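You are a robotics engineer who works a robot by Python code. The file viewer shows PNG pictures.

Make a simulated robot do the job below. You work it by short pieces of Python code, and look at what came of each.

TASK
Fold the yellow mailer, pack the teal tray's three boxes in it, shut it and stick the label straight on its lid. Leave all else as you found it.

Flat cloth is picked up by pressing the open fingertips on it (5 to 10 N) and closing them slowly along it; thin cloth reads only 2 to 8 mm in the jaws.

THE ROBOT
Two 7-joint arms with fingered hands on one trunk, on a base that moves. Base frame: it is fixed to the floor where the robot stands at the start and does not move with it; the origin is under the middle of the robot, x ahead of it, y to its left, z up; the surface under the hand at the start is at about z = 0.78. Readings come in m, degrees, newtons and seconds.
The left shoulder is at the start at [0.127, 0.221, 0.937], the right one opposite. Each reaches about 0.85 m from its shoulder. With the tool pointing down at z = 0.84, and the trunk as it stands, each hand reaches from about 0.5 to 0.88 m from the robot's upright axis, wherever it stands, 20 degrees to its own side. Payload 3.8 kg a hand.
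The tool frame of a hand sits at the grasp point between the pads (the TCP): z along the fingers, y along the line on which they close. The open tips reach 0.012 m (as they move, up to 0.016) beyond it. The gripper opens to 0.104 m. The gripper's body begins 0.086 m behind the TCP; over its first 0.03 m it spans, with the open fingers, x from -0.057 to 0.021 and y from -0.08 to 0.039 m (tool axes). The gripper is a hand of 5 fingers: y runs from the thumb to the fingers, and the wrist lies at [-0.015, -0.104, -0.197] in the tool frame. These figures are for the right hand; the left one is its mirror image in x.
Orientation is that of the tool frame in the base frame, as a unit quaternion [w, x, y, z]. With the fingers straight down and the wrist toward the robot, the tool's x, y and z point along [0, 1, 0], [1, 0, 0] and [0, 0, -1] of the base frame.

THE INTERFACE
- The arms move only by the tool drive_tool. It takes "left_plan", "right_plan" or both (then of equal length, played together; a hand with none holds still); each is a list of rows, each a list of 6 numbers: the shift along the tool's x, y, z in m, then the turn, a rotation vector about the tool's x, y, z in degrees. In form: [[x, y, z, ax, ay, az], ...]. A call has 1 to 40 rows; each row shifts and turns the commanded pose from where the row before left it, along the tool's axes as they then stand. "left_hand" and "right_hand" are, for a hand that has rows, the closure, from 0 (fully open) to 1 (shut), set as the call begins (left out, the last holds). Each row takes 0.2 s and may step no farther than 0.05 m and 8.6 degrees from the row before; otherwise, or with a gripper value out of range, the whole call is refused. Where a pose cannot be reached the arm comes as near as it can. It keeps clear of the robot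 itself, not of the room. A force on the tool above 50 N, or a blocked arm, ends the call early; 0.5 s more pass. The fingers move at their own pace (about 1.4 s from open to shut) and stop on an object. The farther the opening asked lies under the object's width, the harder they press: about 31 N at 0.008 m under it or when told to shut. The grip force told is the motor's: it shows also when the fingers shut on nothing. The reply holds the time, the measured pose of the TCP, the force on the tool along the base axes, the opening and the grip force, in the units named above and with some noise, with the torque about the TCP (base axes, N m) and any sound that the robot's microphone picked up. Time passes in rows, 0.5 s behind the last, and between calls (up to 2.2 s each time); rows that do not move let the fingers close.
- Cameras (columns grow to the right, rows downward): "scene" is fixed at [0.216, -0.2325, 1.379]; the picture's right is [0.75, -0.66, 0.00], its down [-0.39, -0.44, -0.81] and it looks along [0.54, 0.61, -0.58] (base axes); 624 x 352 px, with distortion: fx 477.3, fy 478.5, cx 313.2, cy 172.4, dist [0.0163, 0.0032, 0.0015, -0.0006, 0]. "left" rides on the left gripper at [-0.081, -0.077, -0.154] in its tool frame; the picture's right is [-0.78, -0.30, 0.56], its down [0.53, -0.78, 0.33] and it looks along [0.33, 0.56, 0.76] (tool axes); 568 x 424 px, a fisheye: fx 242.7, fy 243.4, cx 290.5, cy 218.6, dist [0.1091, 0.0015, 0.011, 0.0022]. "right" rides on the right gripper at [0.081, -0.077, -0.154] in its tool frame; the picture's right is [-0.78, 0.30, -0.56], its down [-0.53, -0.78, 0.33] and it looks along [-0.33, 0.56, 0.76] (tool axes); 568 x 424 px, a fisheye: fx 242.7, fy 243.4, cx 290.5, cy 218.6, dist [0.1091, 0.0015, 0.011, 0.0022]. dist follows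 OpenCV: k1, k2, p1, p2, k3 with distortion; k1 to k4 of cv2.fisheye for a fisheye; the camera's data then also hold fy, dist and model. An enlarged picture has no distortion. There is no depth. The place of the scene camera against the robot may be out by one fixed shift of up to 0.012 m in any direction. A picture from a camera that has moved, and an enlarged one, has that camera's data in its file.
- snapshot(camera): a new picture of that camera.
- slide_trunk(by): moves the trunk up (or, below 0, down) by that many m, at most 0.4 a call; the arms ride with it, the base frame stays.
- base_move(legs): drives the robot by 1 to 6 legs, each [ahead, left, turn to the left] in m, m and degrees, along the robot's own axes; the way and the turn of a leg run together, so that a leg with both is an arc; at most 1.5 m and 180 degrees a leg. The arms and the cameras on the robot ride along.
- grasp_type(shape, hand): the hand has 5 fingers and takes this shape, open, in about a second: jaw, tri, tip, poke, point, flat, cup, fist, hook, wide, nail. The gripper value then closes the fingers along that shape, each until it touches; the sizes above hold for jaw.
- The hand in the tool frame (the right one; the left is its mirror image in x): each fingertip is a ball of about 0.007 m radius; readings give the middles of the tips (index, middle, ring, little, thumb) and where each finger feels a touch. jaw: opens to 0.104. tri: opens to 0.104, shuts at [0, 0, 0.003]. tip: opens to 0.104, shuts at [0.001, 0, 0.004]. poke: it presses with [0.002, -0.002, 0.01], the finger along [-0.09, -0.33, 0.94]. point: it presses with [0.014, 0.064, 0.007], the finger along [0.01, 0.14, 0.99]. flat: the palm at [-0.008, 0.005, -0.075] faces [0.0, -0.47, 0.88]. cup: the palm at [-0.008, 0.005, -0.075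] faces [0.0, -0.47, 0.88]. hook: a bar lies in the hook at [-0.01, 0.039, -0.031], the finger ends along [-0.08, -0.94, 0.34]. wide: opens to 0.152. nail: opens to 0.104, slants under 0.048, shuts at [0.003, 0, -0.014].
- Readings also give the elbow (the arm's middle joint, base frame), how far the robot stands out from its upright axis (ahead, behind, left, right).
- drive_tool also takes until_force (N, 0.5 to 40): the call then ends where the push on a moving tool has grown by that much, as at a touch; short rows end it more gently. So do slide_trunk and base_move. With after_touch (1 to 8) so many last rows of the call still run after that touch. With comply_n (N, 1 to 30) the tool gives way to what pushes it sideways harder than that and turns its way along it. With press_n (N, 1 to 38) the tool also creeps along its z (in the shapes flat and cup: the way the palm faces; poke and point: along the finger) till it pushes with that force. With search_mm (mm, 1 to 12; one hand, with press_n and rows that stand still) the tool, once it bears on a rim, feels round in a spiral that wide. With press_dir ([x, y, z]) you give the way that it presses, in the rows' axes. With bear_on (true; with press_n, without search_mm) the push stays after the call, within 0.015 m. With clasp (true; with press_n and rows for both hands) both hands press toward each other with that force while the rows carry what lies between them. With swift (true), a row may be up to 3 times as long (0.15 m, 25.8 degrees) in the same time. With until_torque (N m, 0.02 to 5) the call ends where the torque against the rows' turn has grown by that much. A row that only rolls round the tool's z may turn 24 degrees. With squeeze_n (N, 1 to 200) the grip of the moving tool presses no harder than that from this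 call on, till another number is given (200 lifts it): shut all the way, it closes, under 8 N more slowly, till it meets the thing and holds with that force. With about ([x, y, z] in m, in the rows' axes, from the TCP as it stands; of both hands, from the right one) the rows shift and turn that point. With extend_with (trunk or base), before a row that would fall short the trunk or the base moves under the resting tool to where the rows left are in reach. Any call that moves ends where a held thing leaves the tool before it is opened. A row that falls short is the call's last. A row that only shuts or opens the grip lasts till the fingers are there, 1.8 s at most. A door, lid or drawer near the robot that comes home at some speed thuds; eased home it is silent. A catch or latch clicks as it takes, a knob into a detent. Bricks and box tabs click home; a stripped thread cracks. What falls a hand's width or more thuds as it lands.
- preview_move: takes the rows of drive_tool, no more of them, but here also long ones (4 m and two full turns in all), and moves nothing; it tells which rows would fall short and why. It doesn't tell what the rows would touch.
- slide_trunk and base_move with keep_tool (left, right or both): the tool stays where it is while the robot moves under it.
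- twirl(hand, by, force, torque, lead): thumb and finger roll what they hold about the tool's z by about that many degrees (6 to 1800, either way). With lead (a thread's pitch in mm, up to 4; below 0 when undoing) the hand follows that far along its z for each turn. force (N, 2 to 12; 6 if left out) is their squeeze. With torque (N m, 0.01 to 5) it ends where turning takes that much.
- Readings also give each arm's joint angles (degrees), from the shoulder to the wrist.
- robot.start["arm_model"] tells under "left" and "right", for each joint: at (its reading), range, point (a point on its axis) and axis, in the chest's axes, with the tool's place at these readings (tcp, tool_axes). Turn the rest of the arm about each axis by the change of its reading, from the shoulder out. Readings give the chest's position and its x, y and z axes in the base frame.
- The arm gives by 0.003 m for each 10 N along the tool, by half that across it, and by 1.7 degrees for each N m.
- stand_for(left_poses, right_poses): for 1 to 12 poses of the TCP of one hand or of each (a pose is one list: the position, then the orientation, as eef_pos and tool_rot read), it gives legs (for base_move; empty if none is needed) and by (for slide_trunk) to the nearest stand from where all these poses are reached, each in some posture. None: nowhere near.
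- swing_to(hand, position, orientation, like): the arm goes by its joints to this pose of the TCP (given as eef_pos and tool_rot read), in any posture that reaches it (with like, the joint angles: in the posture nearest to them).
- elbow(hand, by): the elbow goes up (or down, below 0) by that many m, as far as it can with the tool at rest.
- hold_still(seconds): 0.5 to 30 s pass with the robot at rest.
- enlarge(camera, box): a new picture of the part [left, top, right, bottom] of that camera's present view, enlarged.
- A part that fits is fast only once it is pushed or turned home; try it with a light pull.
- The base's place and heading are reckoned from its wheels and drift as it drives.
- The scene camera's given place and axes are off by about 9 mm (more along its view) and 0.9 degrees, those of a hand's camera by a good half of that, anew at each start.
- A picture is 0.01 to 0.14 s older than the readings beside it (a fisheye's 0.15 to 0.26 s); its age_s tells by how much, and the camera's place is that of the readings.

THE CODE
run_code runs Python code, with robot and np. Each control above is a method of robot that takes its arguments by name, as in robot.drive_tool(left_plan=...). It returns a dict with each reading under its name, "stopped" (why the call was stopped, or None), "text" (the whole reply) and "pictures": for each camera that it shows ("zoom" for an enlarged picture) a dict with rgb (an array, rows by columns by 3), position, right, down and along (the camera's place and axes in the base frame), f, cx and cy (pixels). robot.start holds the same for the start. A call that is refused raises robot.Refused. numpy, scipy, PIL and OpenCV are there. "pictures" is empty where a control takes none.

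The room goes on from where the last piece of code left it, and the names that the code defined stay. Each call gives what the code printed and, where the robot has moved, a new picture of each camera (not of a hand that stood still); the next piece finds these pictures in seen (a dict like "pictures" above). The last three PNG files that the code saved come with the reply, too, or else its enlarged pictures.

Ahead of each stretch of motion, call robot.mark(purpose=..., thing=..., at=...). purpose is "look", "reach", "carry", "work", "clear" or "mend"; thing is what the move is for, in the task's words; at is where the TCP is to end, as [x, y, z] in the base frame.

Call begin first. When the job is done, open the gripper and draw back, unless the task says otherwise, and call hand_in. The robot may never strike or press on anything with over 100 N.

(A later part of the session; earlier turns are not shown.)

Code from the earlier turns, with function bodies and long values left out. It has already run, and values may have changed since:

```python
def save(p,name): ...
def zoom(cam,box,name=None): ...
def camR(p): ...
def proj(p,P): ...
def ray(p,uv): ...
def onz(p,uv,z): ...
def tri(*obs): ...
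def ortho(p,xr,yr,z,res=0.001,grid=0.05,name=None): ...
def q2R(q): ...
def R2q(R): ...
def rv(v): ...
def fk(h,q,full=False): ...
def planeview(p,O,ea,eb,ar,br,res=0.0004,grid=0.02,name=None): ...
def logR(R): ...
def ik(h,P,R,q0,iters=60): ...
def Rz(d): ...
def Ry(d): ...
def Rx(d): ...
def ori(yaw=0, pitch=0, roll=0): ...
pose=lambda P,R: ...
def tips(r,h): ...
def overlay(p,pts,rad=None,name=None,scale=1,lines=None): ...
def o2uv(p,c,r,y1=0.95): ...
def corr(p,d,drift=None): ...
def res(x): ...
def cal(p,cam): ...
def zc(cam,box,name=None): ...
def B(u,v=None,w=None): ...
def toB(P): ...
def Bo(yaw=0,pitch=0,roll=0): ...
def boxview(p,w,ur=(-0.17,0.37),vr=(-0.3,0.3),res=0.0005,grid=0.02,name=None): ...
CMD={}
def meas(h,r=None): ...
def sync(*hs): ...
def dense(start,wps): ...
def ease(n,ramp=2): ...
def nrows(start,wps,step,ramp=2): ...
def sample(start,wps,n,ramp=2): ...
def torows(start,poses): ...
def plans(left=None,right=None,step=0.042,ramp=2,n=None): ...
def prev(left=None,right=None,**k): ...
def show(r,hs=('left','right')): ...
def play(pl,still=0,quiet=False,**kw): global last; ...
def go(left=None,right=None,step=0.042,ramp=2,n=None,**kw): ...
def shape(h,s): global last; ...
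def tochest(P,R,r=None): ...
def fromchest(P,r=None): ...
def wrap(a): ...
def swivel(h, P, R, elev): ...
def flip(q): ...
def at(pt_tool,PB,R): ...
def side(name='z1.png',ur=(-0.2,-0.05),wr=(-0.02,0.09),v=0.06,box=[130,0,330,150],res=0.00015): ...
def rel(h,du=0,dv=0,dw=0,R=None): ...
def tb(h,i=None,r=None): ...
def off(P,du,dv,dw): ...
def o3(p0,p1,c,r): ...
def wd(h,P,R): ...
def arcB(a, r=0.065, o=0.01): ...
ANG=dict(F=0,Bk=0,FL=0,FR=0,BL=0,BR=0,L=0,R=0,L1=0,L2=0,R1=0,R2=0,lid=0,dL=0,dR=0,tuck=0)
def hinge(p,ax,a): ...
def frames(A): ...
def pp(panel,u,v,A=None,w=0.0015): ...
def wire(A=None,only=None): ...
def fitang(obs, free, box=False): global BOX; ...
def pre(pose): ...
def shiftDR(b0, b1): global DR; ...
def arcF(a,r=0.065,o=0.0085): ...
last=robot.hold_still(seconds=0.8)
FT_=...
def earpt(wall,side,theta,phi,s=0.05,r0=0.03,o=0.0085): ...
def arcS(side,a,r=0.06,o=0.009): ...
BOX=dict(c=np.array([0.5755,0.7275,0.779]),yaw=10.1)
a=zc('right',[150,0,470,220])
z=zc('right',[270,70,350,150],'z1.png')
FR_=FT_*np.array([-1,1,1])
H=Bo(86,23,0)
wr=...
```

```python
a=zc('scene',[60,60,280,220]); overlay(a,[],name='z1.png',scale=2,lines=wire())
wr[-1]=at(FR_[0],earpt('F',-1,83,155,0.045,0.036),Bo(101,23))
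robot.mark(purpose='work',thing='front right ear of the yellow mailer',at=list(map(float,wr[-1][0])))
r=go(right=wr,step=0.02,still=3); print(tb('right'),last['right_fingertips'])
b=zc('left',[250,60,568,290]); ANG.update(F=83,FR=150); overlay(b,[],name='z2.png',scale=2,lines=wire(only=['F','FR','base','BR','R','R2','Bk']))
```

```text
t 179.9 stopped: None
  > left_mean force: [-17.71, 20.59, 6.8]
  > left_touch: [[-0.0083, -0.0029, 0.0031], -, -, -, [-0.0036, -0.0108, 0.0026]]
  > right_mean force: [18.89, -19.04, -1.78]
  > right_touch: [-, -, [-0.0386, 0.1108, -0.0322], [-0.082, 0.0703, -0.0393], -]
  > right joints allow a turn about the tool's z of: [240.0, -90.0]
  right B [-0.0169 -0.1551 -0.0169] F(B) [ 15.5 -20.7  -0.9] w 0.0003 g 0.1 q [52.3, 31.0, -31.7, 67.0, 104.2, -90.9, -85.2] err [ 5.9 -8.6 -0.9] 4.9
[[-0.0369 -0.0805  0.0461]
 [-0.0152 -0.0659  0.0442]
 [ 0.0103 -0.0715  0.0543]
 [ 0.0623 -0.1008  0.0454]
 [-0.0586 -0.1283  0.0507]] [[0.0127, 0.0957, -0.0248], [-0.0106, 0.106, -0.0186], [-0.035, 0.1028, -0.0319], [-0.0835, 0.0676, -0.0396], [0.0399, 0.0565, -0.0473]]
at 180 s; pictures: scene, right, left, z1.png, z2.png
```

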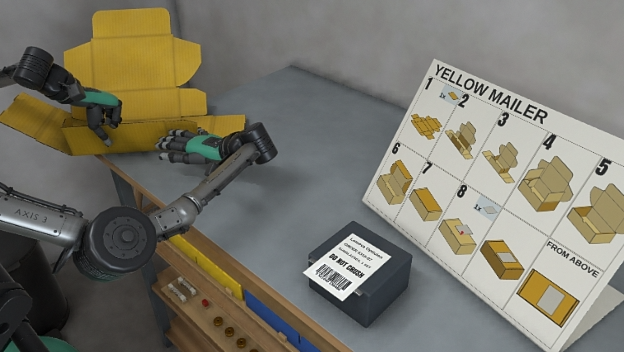

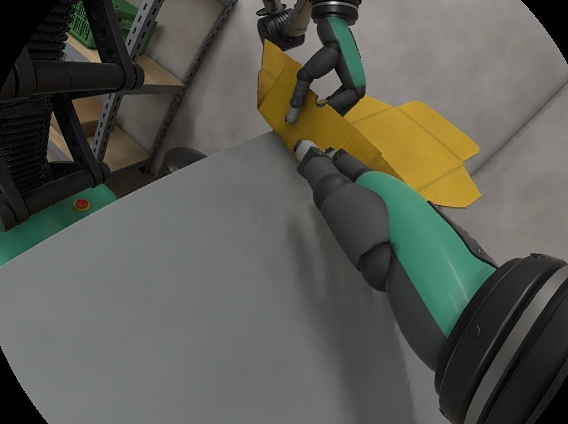

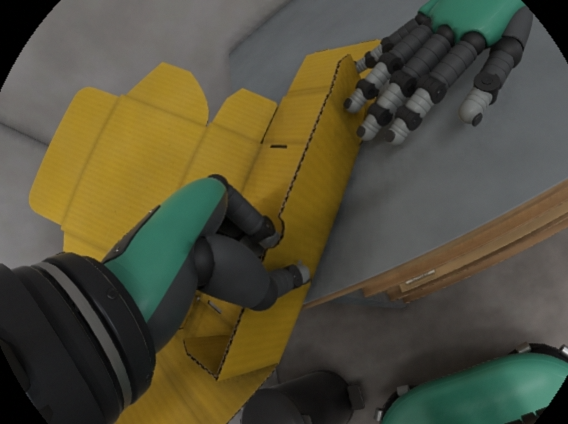

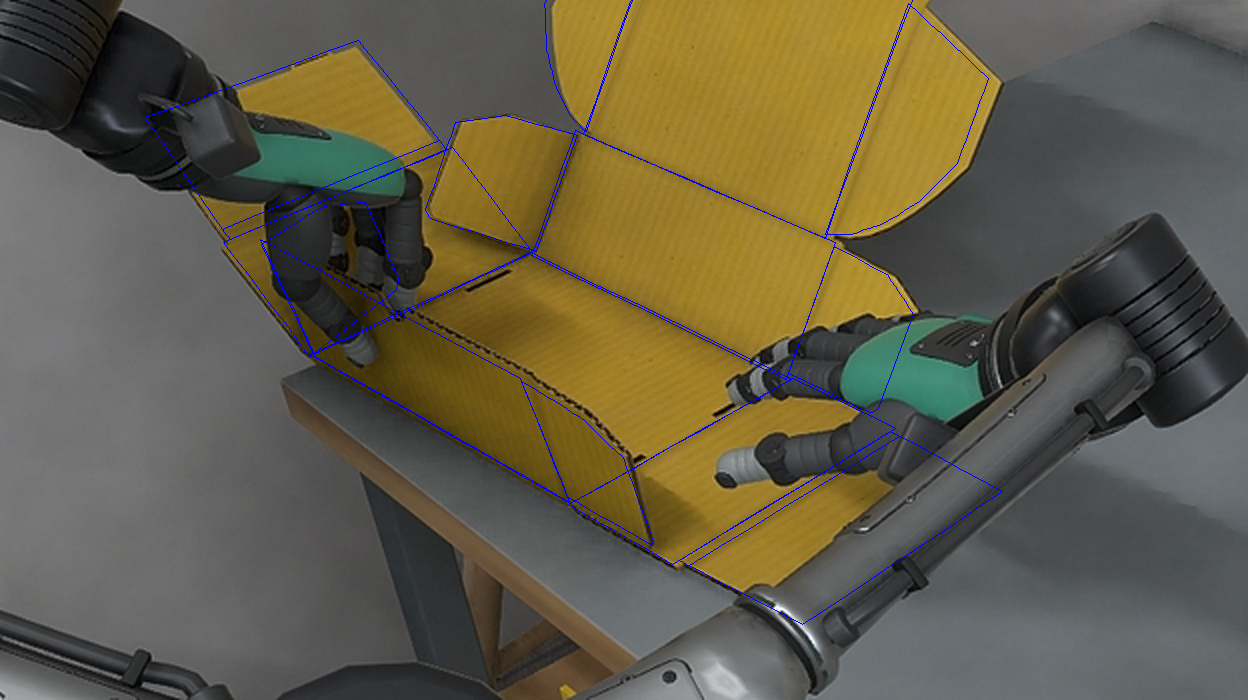

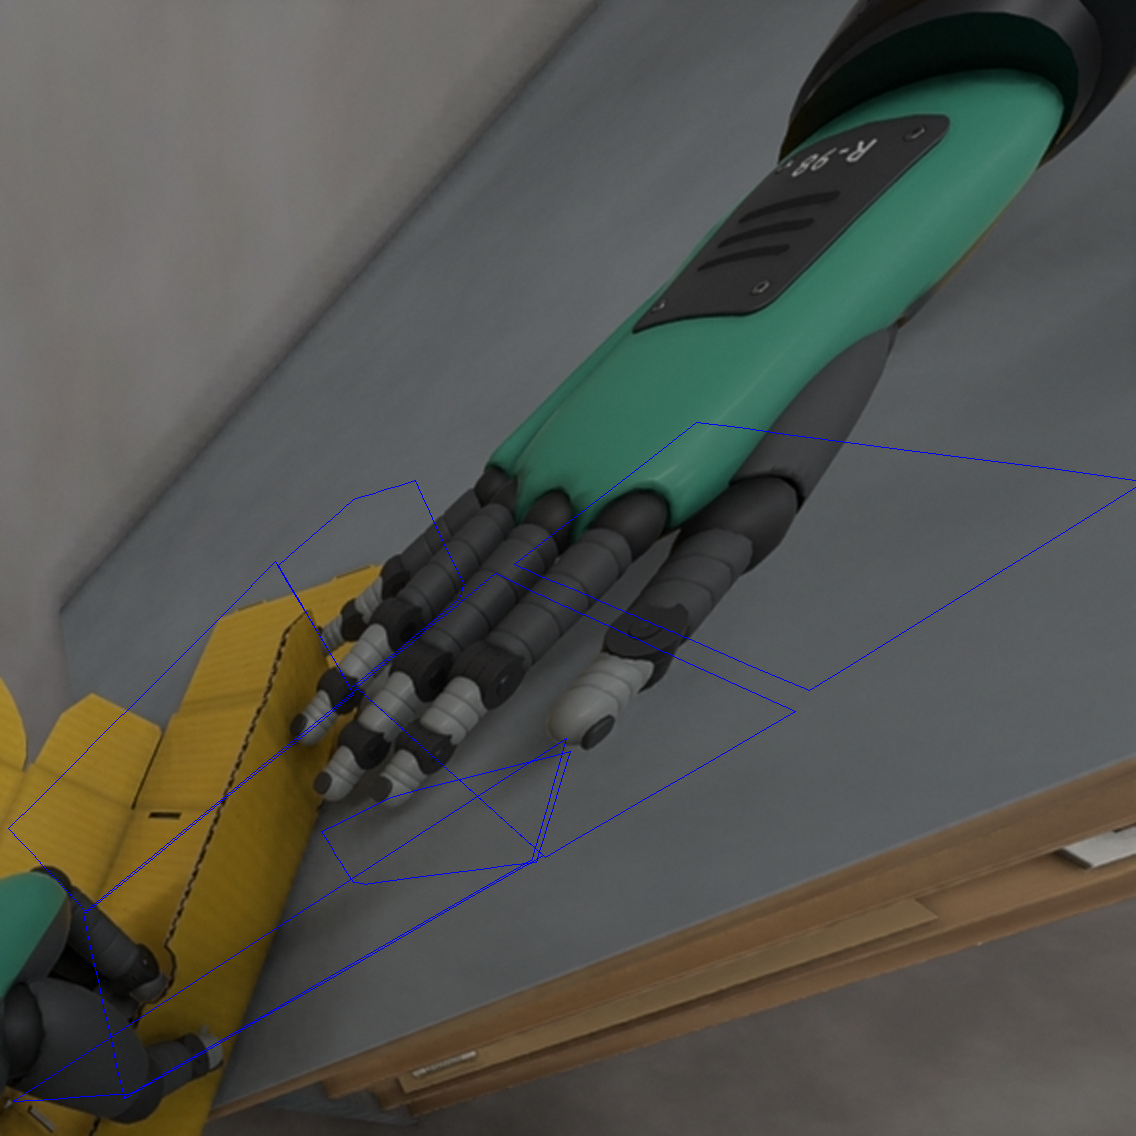

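```python
robot.mark(purpose='mend',thing='free the right fingers from the ear',at=list(map(float,B(0.01,-0.2,-0.015))))
r=go(right=[rel('right',0.018,-0.03,0.0)],n=4,ramp=1,still=2); show(r,('left',)); print(tb('right'),tb('left'))
a=zc('scene',[0,0,280,200],'z1.png'); b=zc('left',[150,30,440,424],'z2.png'); c=zc('right',[230,20,500,230],'z3.png')
```

```text
t 181.8 stopped: None
  > left_mean force: [-10.43, 10.75, 8.35]
  > left_touch: [[-0.0079, -0.0012, 0.004], -, -, -, [-0.0056, -0.007, 0.0022]]
  > right_mean force: [10.33, -11.52, -1.1]
  > right_touch: [-, -, [-0.0411, 0.0774, -0.0338], [-0.0424, 0.0692, -0.051], -]
  > right joints allow a turn about the tool's z of: [250.0, -80.0]
  right B [-0.0044 -0.1772 -0.0171] F(B) [-0.4 -3.8 -1.8] w 0.0003 g 0.0 q [58.0, 29.7, -34.3, 57.4, 104.5, -95.7, -91.9] err [ 0.4 -0.8 -1.1] 1.6
t 181.8 stopped: None
  > left_mean force: [-10.43, 10.75, 8.35]
  > left_touch: [[-0.0079, -0.0012, 0.004], -, -, -, [-0.0056, -0.007, 0.0022]]
  > right_mean force: [10.33, -11.52, -1.1]
  > right_touch: [-, -, [-0.0411, 0.0774, -0.0338], [-0.0424, 0.0692, -0.051], -]
  > right joints allow a turn about the tool's z of: [250.0, -80.0]
  left B [-0.0668  0.0384  0.0392] F(B) [-0.2  4.6  4.4] w 0.0 g 28.3 q [58.1, 33.1, -60.8, 125.4, 22.8, -101.5, 70.7] err [ 3.1  0.8 -1.8] 0.5
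[[-0.0297 -0.1033  0.0448]
 [-0.0089 -0.0874  0.043 ]
 [ 0.0181 -0.094   0.0377]
 [ 0.0336 -0.1128  0.0572]
 [-0.0484 -0.1524  0.0497]] [[-0.0643  0.0315  0.0343]
 [-0.0722  0.0494  0.0412]
 [-0.0719  0.0655  0.0412]
 [-0.0657  0.0805  0.0512]
 [-0.0776  0.0285  0.037 ]]
at 182 s; pictures: scene, right, left, z1.png, z2.png, z3.png
```

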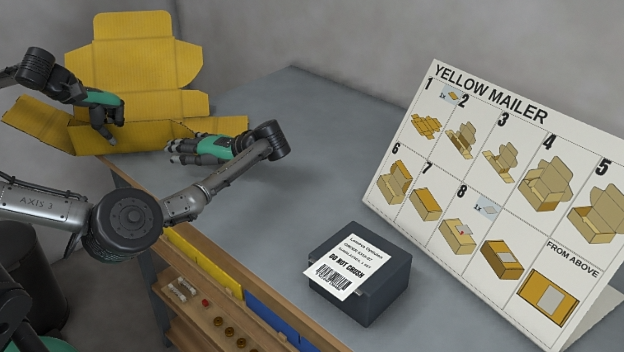

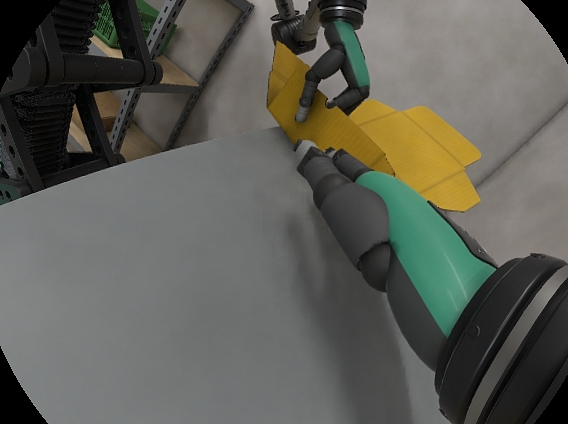

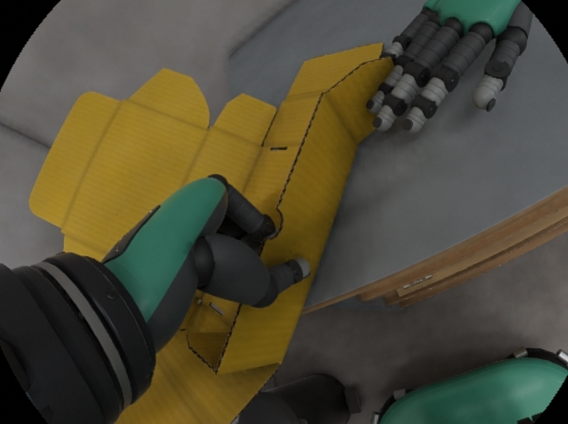

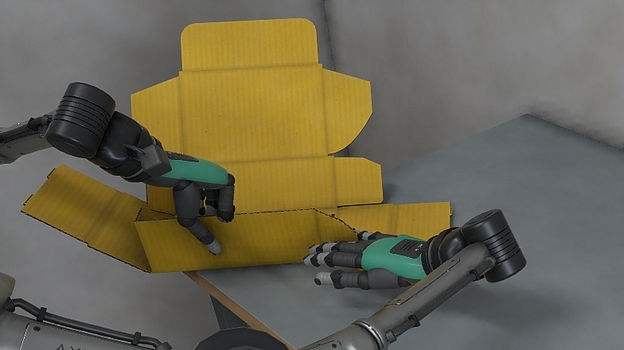

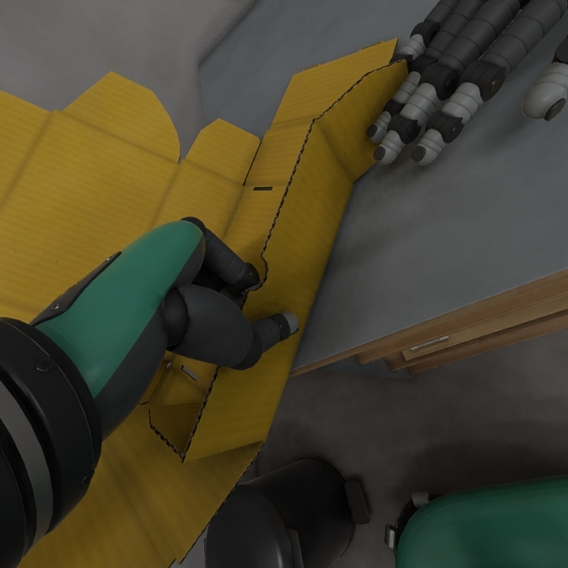

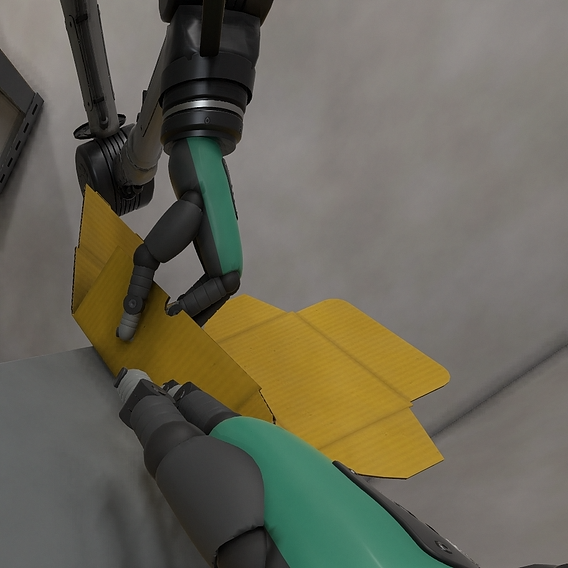

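```python
d=zc('left',[355,35,435,135],'z1.png'); e=zc('scene',[150,110,230,170],'z2.png')
BOXold=dict(BOX); BOX=dict(c=B(0.0,0.06,0),yaw=55); ANG.update(F=95,FR=-30,Bk=54,L=42,FL=85)
fitang([(a,(450,202),'R2',65.5,-273),(a,(382,165),'BR',131,-177),(a,(370,82),'dR',257,-170),(a,(131,94),'dL',257,170),(a,(322,64),'lid',288,-102),(a,(179,70),'lid',288,102),(a,(22,210),'L2',-65.5,273),(a,(53,166),'L2',65.5,273),(b,(263,189),'base',38,-106.4),(b,(396,39),'R2',65.5,-273),(b,(111,71),'dR',257,-170),(b,(314,120),'F',-149,-110),(b,(184,461),'F',-149,110),(b,(188,374),'base',-38,106.4),(a,(316,209),'F',-149,-110),(b,(407,62),'FR',-131,-177)],['F','FR','Bk','lid','L'],box=True); print(BOX)
overlay(a,[],name='z3.png',scale=2,lines=wire()); print(tb('right'),tb('left'),last['right_fingertips'],last['left_fingertips'])
```

```text
{'F': 103.3, 'FR': -23.5, 'Bk': 52.6, 'lid': 5.7, 'L': 32.6} [-21.0078  -1.1666  -6.8256] res mm [22.9 15.2 10.7 12.6  8.2 10.1 10.4 12.7 18.8 79.3 35.3 11.5 11.7 56.8 15.9  2.1]
{'c': array([0.5436, 0.7874, 0.78  ]), 'yaw': np.float64(48.174416248746724)}
[[-0.1092 -0.1251  0.0448]
 [-0.0831 -0.1254  0.043 ]
 [-0.0659 -0.1473  0.0377]
 [-0.0652 -0.1716  0.0572]
 [-0.1542 -0.1522  0.0497]] [[-0.0534  0.0023  0.0343]
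 [-0.0484  0.0213  0.0412]
 [-0.0383  0.0338  0.0412]
 [-0.0242  0.0418  0.0512]
 [-0.0656  0.0082  0.037 ]] [[0.0127, 0.0957, -0.0248], [-0.0106, 0.106, -0.0186], [-0.0361, 0.0937, -0.0188], [-0.0477, 0.0824, -0.0454], [0.0399, 0.0565, -0.0473]] [[-0.007, 0.0025, 0.0049], [0.011, -0.0053, -0.002], [0.0271, -0.005, -0.002], [0.0421, 0.0012, -0.012], [-0.0099, -0.0108, 0.0022]]
at 182 s; pictures: z1.png, z2.png, z3.png
```

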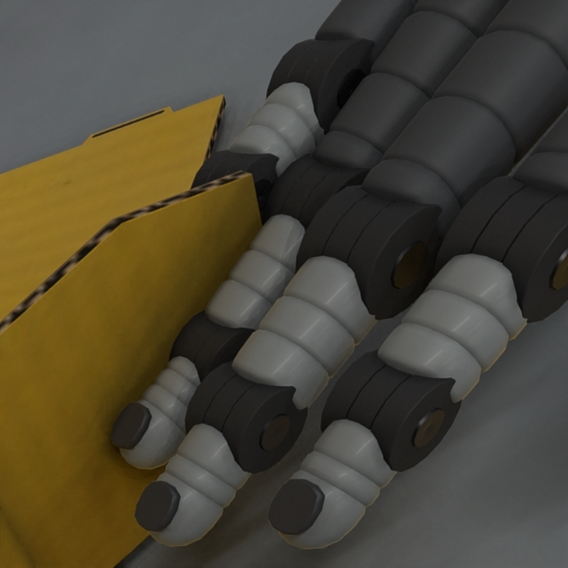

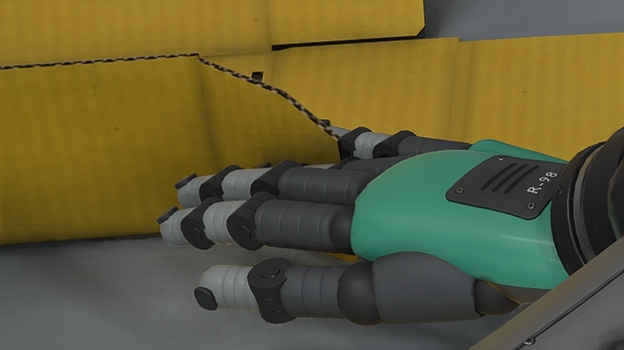

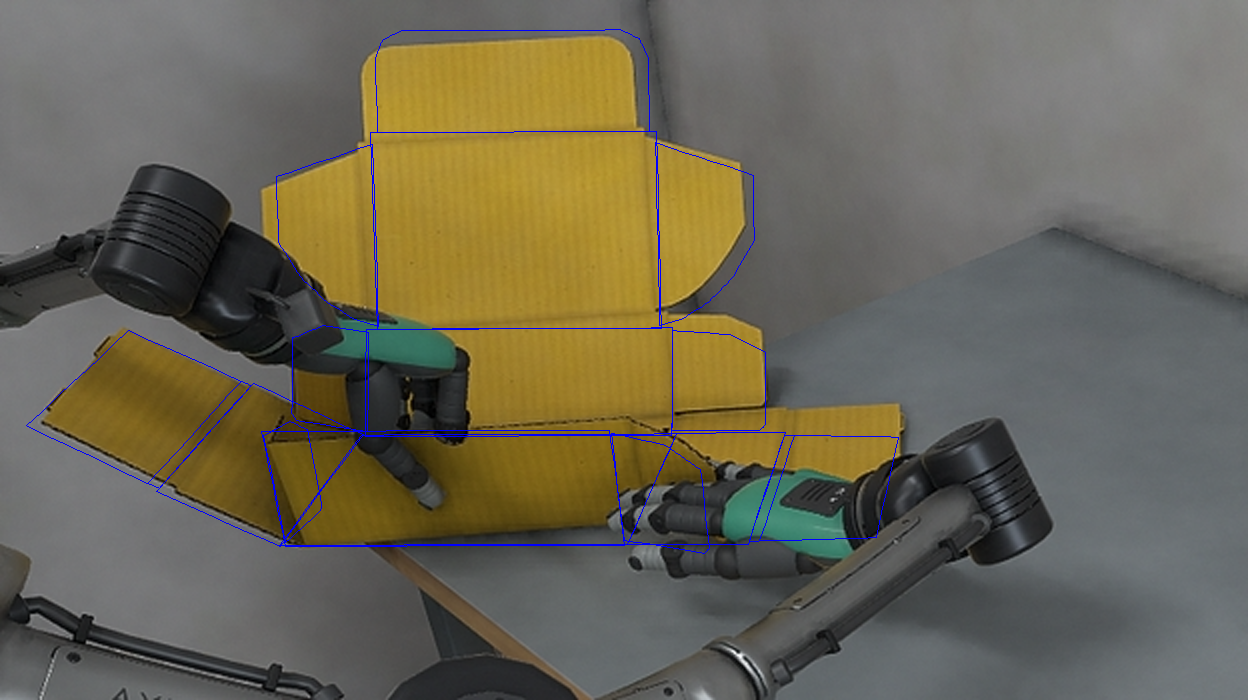

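```python
BOX=dict(c=np.array([0.56,0.78,0.78]),yaw=50); ANG.update(F=95,FR=-25,Bk=54,L=40,lid=0)
fitang([(a,(450,202),'R2',65.5,-273),(a,(382,165),'BR',131,-177),(a,(370,82),'dR',257,-170),(a,(131,94),'dL',257,170),(a,(322,64),'lid',288,-102),(a,(179,70),'lid',288,102),(a,(22,210),'L2',-65.5,273),(a,(63,165),'L2',65.5,273),(b,(263,189),'base',38,-106.4),(b,(396,39),'R2',-65.5,-273),(b,(292,75),'R2',65.5,-273),(b,(111,71),'dR',257,-170),(b,(314,120),'F',-149,-110),(b,(184,461),'F',-149,110),(a,(316,209),'F',-149,-110),(b,(407,62),'FR',-131,-177),(a,(150,272),'base',-73,113)],['F','FR','Bk','lid','L'],box=True); print(BOX)
overlay(a,[],name='z3.png',scale=2,lines=wire()); overlay(b,[],name='z2.png',scale=2,lines=wire()); print(tb('right'),tb('left'),pp('FR',-0.11,-0.177))
```

```text
{'F': 88.5, 'FR': -38.6, 'Bk': 47.6, 'lid': 4.5, 'L': 36.9} [-2.3649 14.9636  5.1063] res mm [1.1 1.5 0.7 1.3 1.  0.2 1.  3.6 0.8 1.5 1.9 2.  0.9 3.7 0.5 0.5 1. ]
{'c': array([0.5576, 0.795 , 0.78  ]), 'yaw': np.float64(55.106274831229065)}
[[-0.1378 -0.1039  0.0448]
 [-0.1118 -0.1073  0.043 ]
 [-0.0974 -0.1311  0.0377]
 [-0.0997 -0.1553  0.0572]
 [-0.1857 -0.1253  0.0497]] [[-0.0669  0.0159  0.0343]
 [-0.0598  0.0342  0.0412]
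 [-0.0482  0.0453  0.0412]
 [-0.0332  0.0516  0.0512]
 [-0.0784  0.0232  0.037 ]] [-0.1143 -0.1624  0.0389]
at 182 s; pictures: z3.png, z2.png
```

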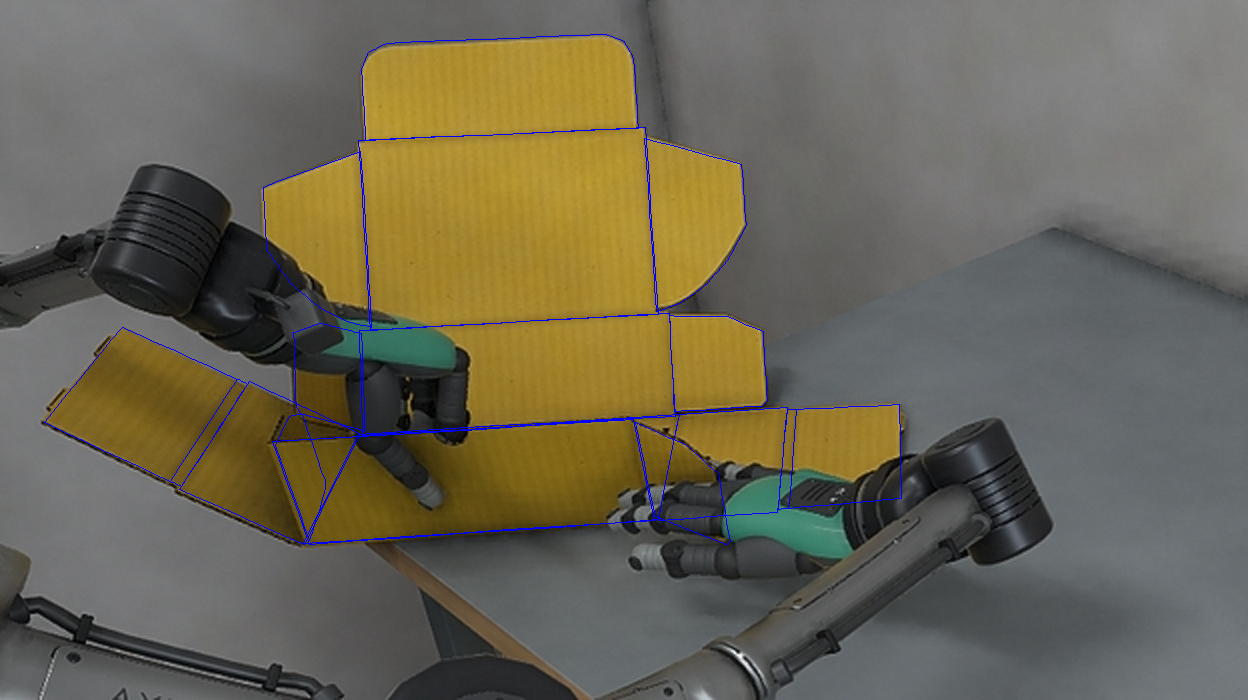

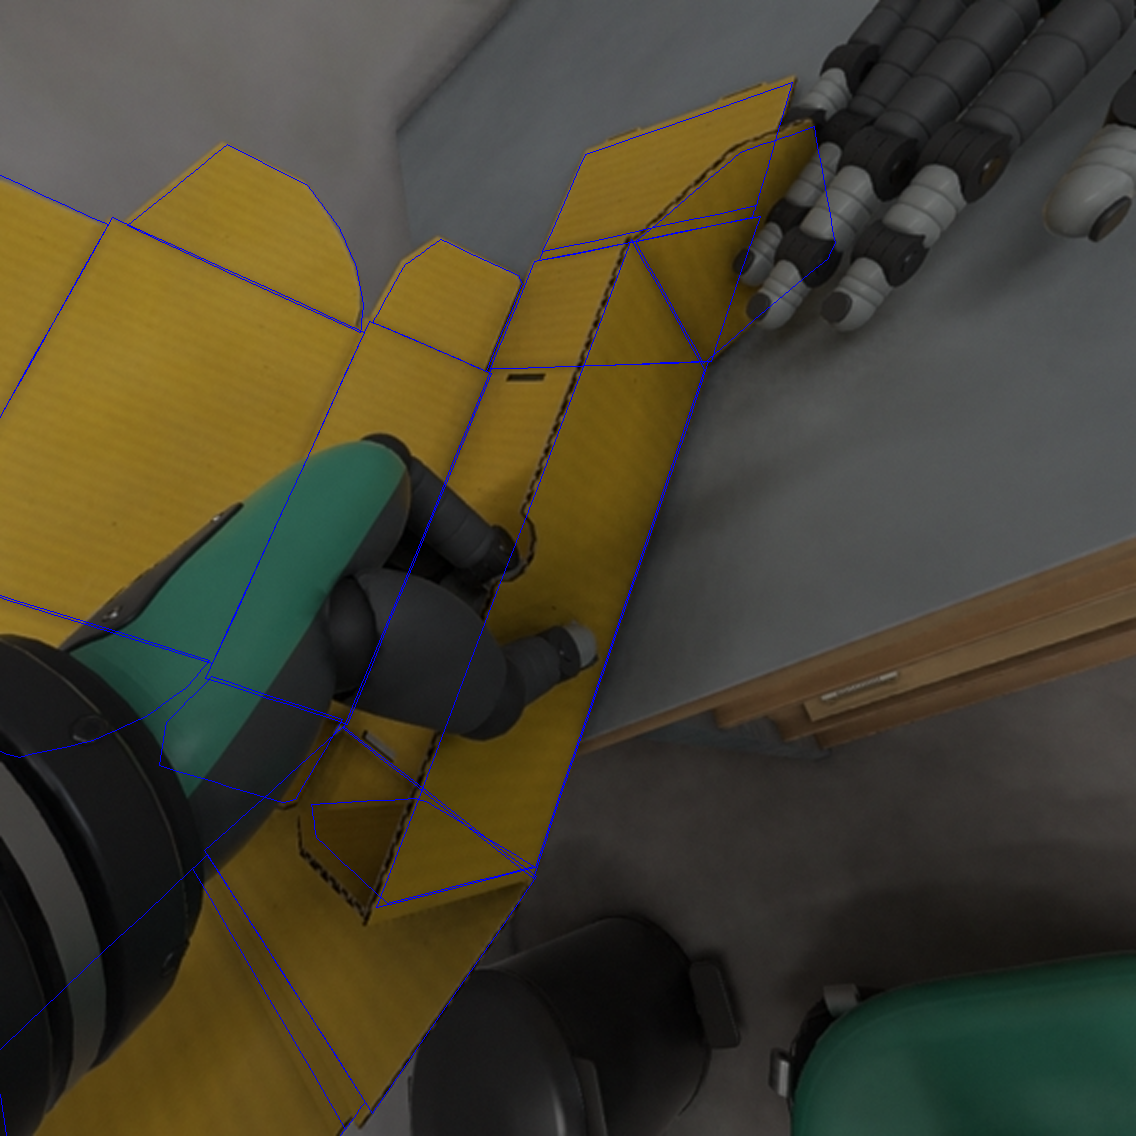

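```python
sync('right'); Pr,Rr=CMD['right']; fdir=Rr@np.array([0,0.88,0.47]); fdir[2]=0; fdir/=np.linalg.norm(fdir)
wr=[(Pr-fdir*0.045,Rr),at(FR_[0],(-0.125,-0.155,0.105),Bo(58,2)),at(FR_[0],(-0.055,-0.10,0.11),Bo(62,-18)),at(FR_[0],(-0.036,-0.085,0.058),Bo(64,-22))]
for P,R in plans(right=wr,step=0.03)['right']: print(np.array([toB(P+R@FR_[i]) for i in (0,1,3,4)]).round(3).tolist())
p=prev(right=wr,step=0.03)
```

```text
[[-0.144, -0.113, 0.041], [-0.118, -0.115, 0.043], [-0.101, -0.168, 0.046], [-0.192, -0.132, 0.049]]
[[-0.156, -0.128, 0.041], [-0.13, -0.13, 0.043], [-0.113, -0.184, 0.046], [-0.204, -0.147, 0.049]]
[[-0.16, -0.144, 0.04], [-0.134, -0.146, 0.042], [-0.117, -0.199, 0.046], [-0.207, -0.164, 0.05]]
[[-0.15, -0.149, 0.051], [-0.124, -0.15, 0.052], [-0.106, -0.203, 0.059], [-0.197, -0.168, 0.065]]
[[-0.141, -0.154, 0.071], [-0.115, -0.155, 0.07], [-0.095, -0.207, 0.081], [-0.186, -0.172, 0.087]]
[[-0.132, -0.156, 0.091], [-0.106, -0.158, 0.089], [-0.086, -0.208, 0.103], [-0.177, -0.174, 0.111]]
[[-0.125, -0.155, 0.105], [-0.099, -0.156, 0.102], [-0.078, -0.206, 0.118], [-0.169, -0.172, 0.128]]
[[-0.116, -0.147, 0.11], [-0.09, -0.148, 0.106], [-0.067, -0.195, 0.125], [-0.158, -0.163, 0.136]]
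[[-0.096, -0.132, 0.114], [-0.071, -0.132, 0.109], [-0.046, -0.178, 0.131], [-0.137, -0.146, 0.143]]
[[-0.075, -0.115, 0.115], [-0.05, -0.116, 0.109], [-0.023, -0.16, 0.133], [-0.114, -0.128, 0.147]]
[[-0.057, -0.101, 0.111], [-0.032, -0.102, 0.104], [-0.003, -0.143, 0.13], [-0.094, -0.112, 0.146]]
[[-0.043, -0.091, 0.088], [-0.018, -0.091, 0.081], [0.012, -0.131, 0.108], [-0.08, -0.101, 0.124]]
[[-0.038, -0.087, 0.068], [-0.013, -0.087, 0.06], [0.017, -0.126, 0.088], [-0.074, -0.097, 0.105]]
[[-0.036, -0.085, 0.058], [-0.011, -0.085, 0.05], [0.02, -0.124, 0.078], [-0.072, -0.095, 0.095]]
14 rows: every row is in reach
right fingertips at the last pose, as now bent (base frame): [[0.6, 0.721, 0.837], [0.617, 0.738, 0.828], [0.644, 0.741, 0.833], [0.654, 0.746, 0.862], [0.59, 0.682, 0.873]]
at 182 s; pictures: scene
```

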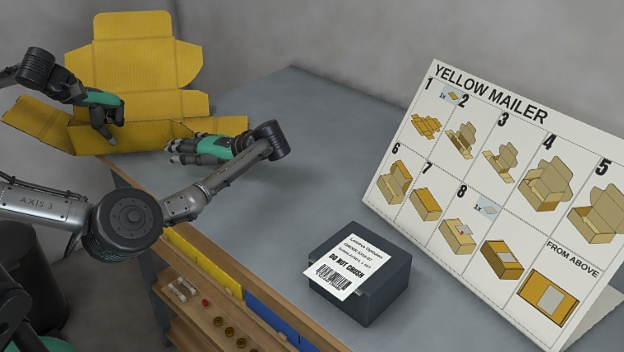

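```python
robot.mark(purpose='mend',thing='turn the yellow mailer back onto the table',at=list(map(float,wr[-1][0])))
r=go(right=[wr[0],at(FR_[0],(-0.15,-0.152,0.085),Bo(57,10)),wr[1]],step=0.03,still=2); print(last['right_fingertips'])
a=zc('scene',[0,0,280,200]); ANG['FR']=-15; overlay(a,[],name='z3.png',scale=2,lines=wire())
```

```text
t 184.3 stopped: None
  > left_mean force: [0.14, -1.72, 7.44]
  > left_touch: [[-0.0079, -0.0002, 0.0039], -, -, -, [-0.0062, -0.0066, 0.0017]]
  > right_mean force: [-0.04, 0.11, 0.18]
  > right joints allow a turn about the tool's z of: [260.0, -30.0]
  right B [-0.1639 -0.2368  0.0809] F(B) [-0.3 -0.1  0.1] w 0.0003 g 0.0 q [77.7, 27.9, -41.3, 55.7, 89.6, -103.7, -85.1] err [-0.   3.   0.9] 1.5
[[0.0127, 0.0957, -0.0248], [-0.0106, 0.106, -0.0186], [-0.0334, 0.0973, -0.0244], [-0.0551, 0.0741, -0.033], [0.0399, 0.0565, -0.0473]]
at 184 s; pictures: scene, right, z3.png
```

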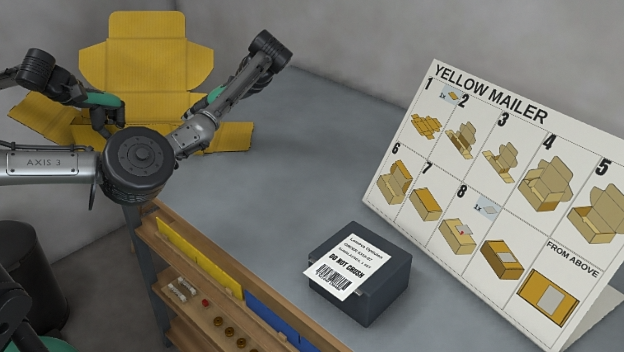

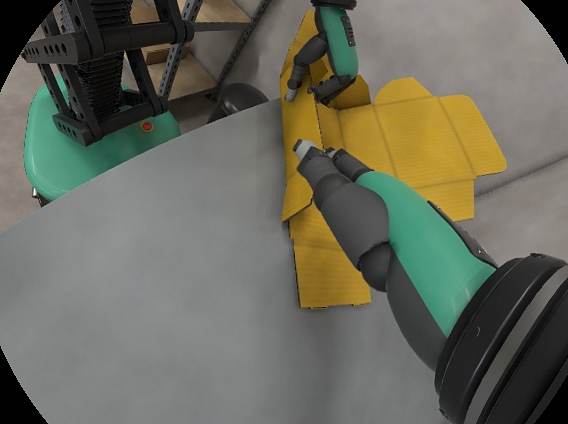

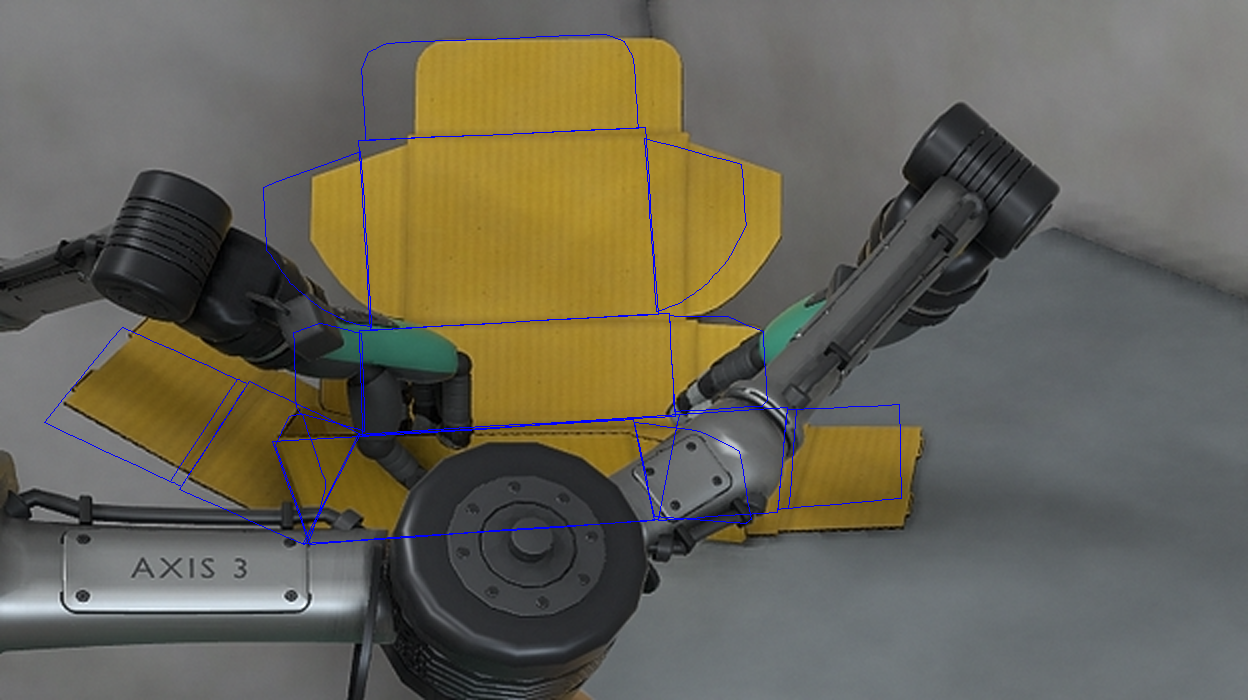

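```python
pR=cal(seen['right'],'right')
fitang([(a,(461,214),'R2',65.5,-273),(a,(453,264),'R2',-65.5,-273),(a,(390,87),'dR',257,-170),(a,(156,89),'dL',257,170),(a,(344,66),'lid',288,-102),(a,(205,68),'lid',288,102),(a,(32,201),'L2',-65.5,273),(pR,(300,307),'R2',-65.5,-273),(pR,(371,303),'R2',65.5,-273),(pR,(473,218),'dR',257,-170),(pR,(282,221),'FR',-76,-176)],['FR','Bk','lid','L'],box=True); print(BOX)
PLw=(meas('left')[0]).copy(); pinB=toB(PLw); print(pinB,tb('left'))
B0=dict(BOX); RL0=ori(10.1)
def boxat(yaw,pin):
    c=pin-Rz(yaw)@np.array([pinB[0],pinB[1],0]); c[2]=0.780; return dict(c=c,yaw=yaw)
pin1=np.array([0.5735,0.669,0])+Rz(-15.5)@np.array([-0.069,0.03,0]); pin1[2]=PLw[2]+0.0015
wr1=[at(FR_[0],(-0.06,-0.105,0.112),Bo(66,-18)),at(FR_[0],(-0.04,-0.085,0.058),Bo(68,-22))]
wr2=[]; wl2=[]
for k in np.linspace(0,1,9)[1:]:
    yaw=B0['yaw']+(-15.5-B0['yaw'])*k; kk=np.clip((k-0.3)/0.7,0,1); pin=PLw+(pin1-PLw)*kk; pin[2]=pin1[2]
    BOX=boxat(yaw,pin); wr2.append(at(FR_[0],(-0.0545,-0.085,0.058),Bo(68+12*k,-22))); wl2.append((pin,ori(min(10.1,yaw))))
print(BOX); BEND=dict(BOX); BOX=dict(B0)
for l,r_ in zip(wl2,wr2): print(np.linalg.norm(l[0]+l[1]@np.array([-0.081,-0.077,-0.154])-r_[0]-r_[1]@np.array([0.081,-0.077,-0.154])).round(3),wd('left',*l),wd('right',*r_))
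CMD['left']=(PLw,RL0)
def timed(start,wps,per=2):
    out=[]; prevp=start
    for w in wps:
        for i in range(1,per+1):
            f=i/per; out.append((prevp[0]+(w[0]-prevp[0])*f,prevp[1]@rv(logR(prevp[1].T@w[1])*f)))
        prevp=w
    return out
pA=plans(right=wr1,step=0.03)['right']; pl={'right':pA+timed(pA[-1],wr2),'left':[CMD['left']]*len(pA)+timed(CMD['left'],wl2)}
print(robot.preview_move(**{h+'_plan':torows(CMD[h],p) for h,p in pl.items()})['text'])
```

```text
{'FR': -14.1, 'Bk': 61.6, 'lid': -16.3, 'L': 36.5} [ 6.7517 -9.3088 -6.6383] res mm [1.2 2.5 0.8 1.8 1.3 0.7 1.4 0.5 2.5 1.6 2.8]
{'c': array([0.5644, 0.7857, 0.78  ]), 'yaw': np.float64(48.46802375241664)}
[-0.0656  0.0245  0.0375] [[-0.0674  0.0183  0.0338]
 [-0.0627  0.0366  0.0382]
 [-0.0521  0.0493  0.0394]
 [-0.0385  0.0568  0.0494]
 [-0.0792  0.0235  0.0362]]
{'c': array([0.5717, 0.6752, 0.78  ]), 'yaw': np.float64(-15.5)}
0.165 0.34 0.528
0.153 0.34 0.501
0.143 0.343 0.474
0.133 0.348 0.447
0.127 0.351 0.419
0.129 0.351 0.391
0.131 0.352 0.364
0.134 0.356 0.337
every row is in reach
left fingertips at the last pose, as now bent (base frame): [[0.514, 0.71, 0.811], [0.511, 0.729, 0.816], [0.516, 0.744, 0.817], [0.525, 0.757, 0.827], [0.501, 0.711, 0.814]]
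right fingertips at the last pose, as now bent (base frame): [[0.495, 0.61, 0.837], [0.519, 0.607, 0.828], [0.537, 0.593, 0.836], [0.548, 0.567, 0.854], [0.457, 0.596, 0.872]]
at 184 s; pictures: scene
```

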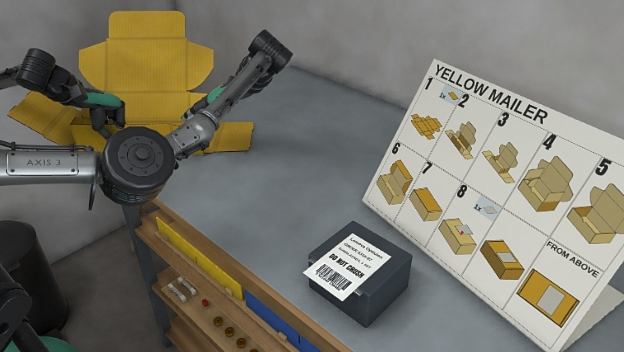

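```python
wr1=[at(FR_[0],(-0.06,-0.095,0.112),Bo(66,-18)),at(FR_[0],(-0.04,-0.072,0.058),Bo(68,-22))]
wr2=[]
for k in np.linspace(0,1,9)[1:]:
    yaw=B0['yaw']+(-15.5-B0['yaw'])*k; kk=np.clip((k-0.3)/0.7,0,1); pin=PLw+(pin1-PLw)*kk; pin[2]=pin1[2]
    BOX=boxat(yaw,pin); wr2.append(at(FR_[0],(-0.0555-0.003*k,-0.072,0.058),Bo(68+12*k,-22)))
BOX=dict(B0)
pA=plans(right=wr1,step=0.03)['right']; pl={'right':pA+timed(pA[-1],wr2[:4]),'left':[CMD['left']]*len(pA)+timed(CMD['left'],wl2[:4])}
r=play(pl,still=2); BOX=boxat(B0['yaw']+(-15.5-B0['yaw'])*0.5,wl2[3][0]); print(last['left_fingertips'])
a=zc('scene',[0,0,280,200]); overlay(a,[],name='z3.png',scale=2,lines=wire())
```

```text
t 188.1 stopped: None
  > left_mean force: [-2.2, -0.16, 4.89]
  > left_touch: [[-0.0064, -0.0037, 0.0038], [0.0098, -0.0083, 0.0013], -, -, [-0.0045, -0.008, 0.001]]
  > right_mean force: [0.89, 0.06, -0.6]
  > right_touch: [[0.0182, 0.0814, -0.0364], -, -, -, -]
  > left joints allow a turn about the tool's z of: [240.0, -20.0]
  > right joints allow a turn about the tool's z of: [120.0, -140.0]
  right B [-0.1793 -0.1418  0.0706] F(B) [ 0.6 -0.7 -0.6] w 0.0959 g 0.0 q [68.8, 39.3, -49.9, 102.2, 74.7, -98.3, -33.9] err [-2.2  2.  -2.1] 1.5
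  left B [-0.0712  0.0167  0.0368] F(B) [-1.3  1.8  4.9] w 0.0 g 28.3 q [58.4, 30.8, -61.8, 123.8, 21.7, -101.5, 70.9] err [-0.2  1.7 -2.2] 0.3
[[-0.0048, 0.0, 0.0028], [0.0124, -0.003, -0.0004], [0.0278, -0.0048, -0.002], [0.0421, 0.0012, -0.012], [-0.0054, -0.0119, 0.001]]
at 188 s; pictures: scene, right, left, z3.png
```

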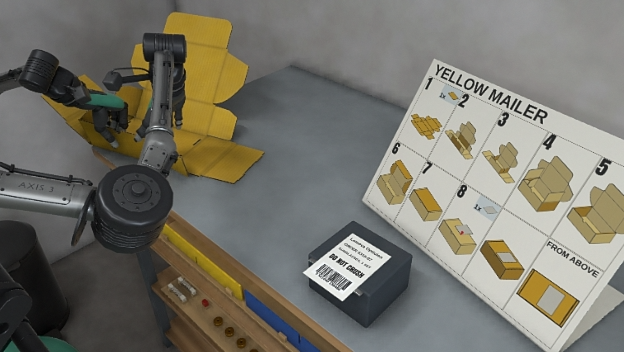

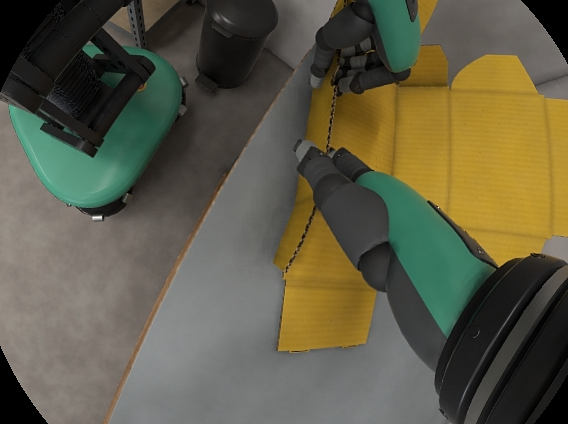

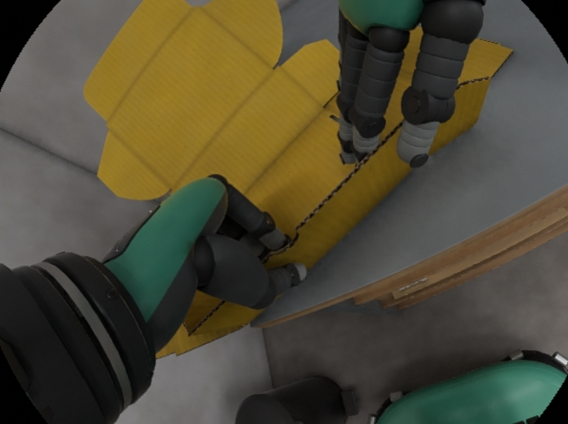

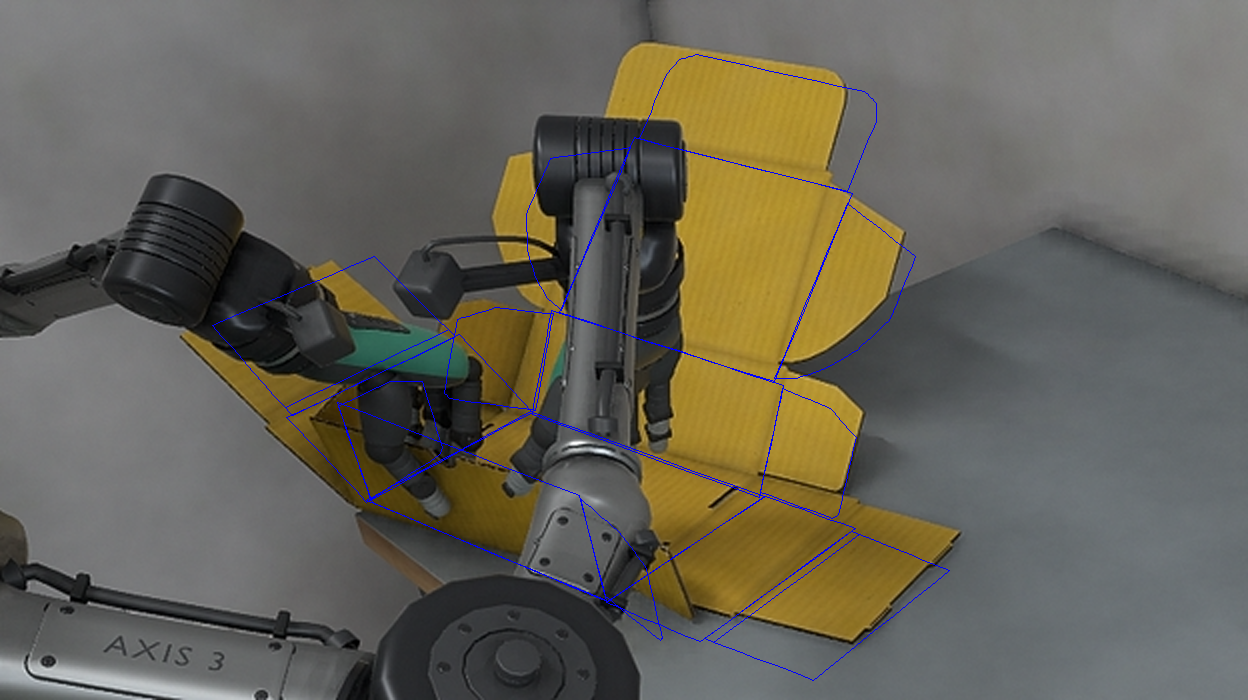

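```python
wr3=[]
for k in np.linspace(0,1,9)[5:]:
    yaw=B0['yaw']+(-15.5-B0['yaw'])*k; kk=np.clip((k-0.3)/0.7,0,1); pin=PLw+(pin1-PLw)*kk; pin[2]=pin1[2]
    BOX=boxat(yaw,pin); wr3.append(at(FR_[0],(-0.064,-0.072,0.058),Bo(68+12*k,-22)))
pl={'right':timed(CMD['right'],wr3),'left':timed(CMD['left'],wl2[4:])}
r=play(pl,still=2); print(last['left_fingertips'])
a=zc('scene',[60,20,340,240]); overlay(a,[],name='z3.png',scale=2,lines=wire())
```

```text
t 190.6 stopped: None
  > left_mean force: [-2.69, 0.02, 3.06]
  > left_touch: [[-0.0056, -0.0047, 0.003], [0.006, -0.006, 0.0062], [0.0261, -0.0089, -0.0002], -, [-0.0049, -0.0089, 0.001]]
  > right_mean force: [2.85, 0.1, 0.37]
  > right_touch: [[0.0184, 0.0966, -0.0232], -, -, -, -]
  > left joints allow a turn about the tool's z of: [220.0, -110.0]
  > right joints allow a turn about the tool's z of: [120.0, -180.0]
  right B [-0.0703 -0.1691  0.0703] F(B) [ 2.8 -0.3  1.2] w 0.0 g 0.1 q [57.1, 54.1, -43.5, 127.9, 72.4, -95.3, 0.9] err [-1.7 -1.8 -2.4] 1.4
  left B [-0.0659  0.0254  0.0349] F(B) [-1.4 -0.2  2.7] w 0.0004 g 27.8 q [60.7, 34.6, -61.9, 121.8, 33.0, -83.5, 49.5] err [-0.3  0.8 -4.1] 0.6
[[-0.0059, -0.0017, 0.0015], [0.0088, -0.0019, 0.0001], [0.0263, -0.004, -0.0006], [0.0421, 0.0012, -0.012], [-0.005, -0.0138, 0.0031]]
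at 191 s; pictures: scene, right, left, z3.png
```

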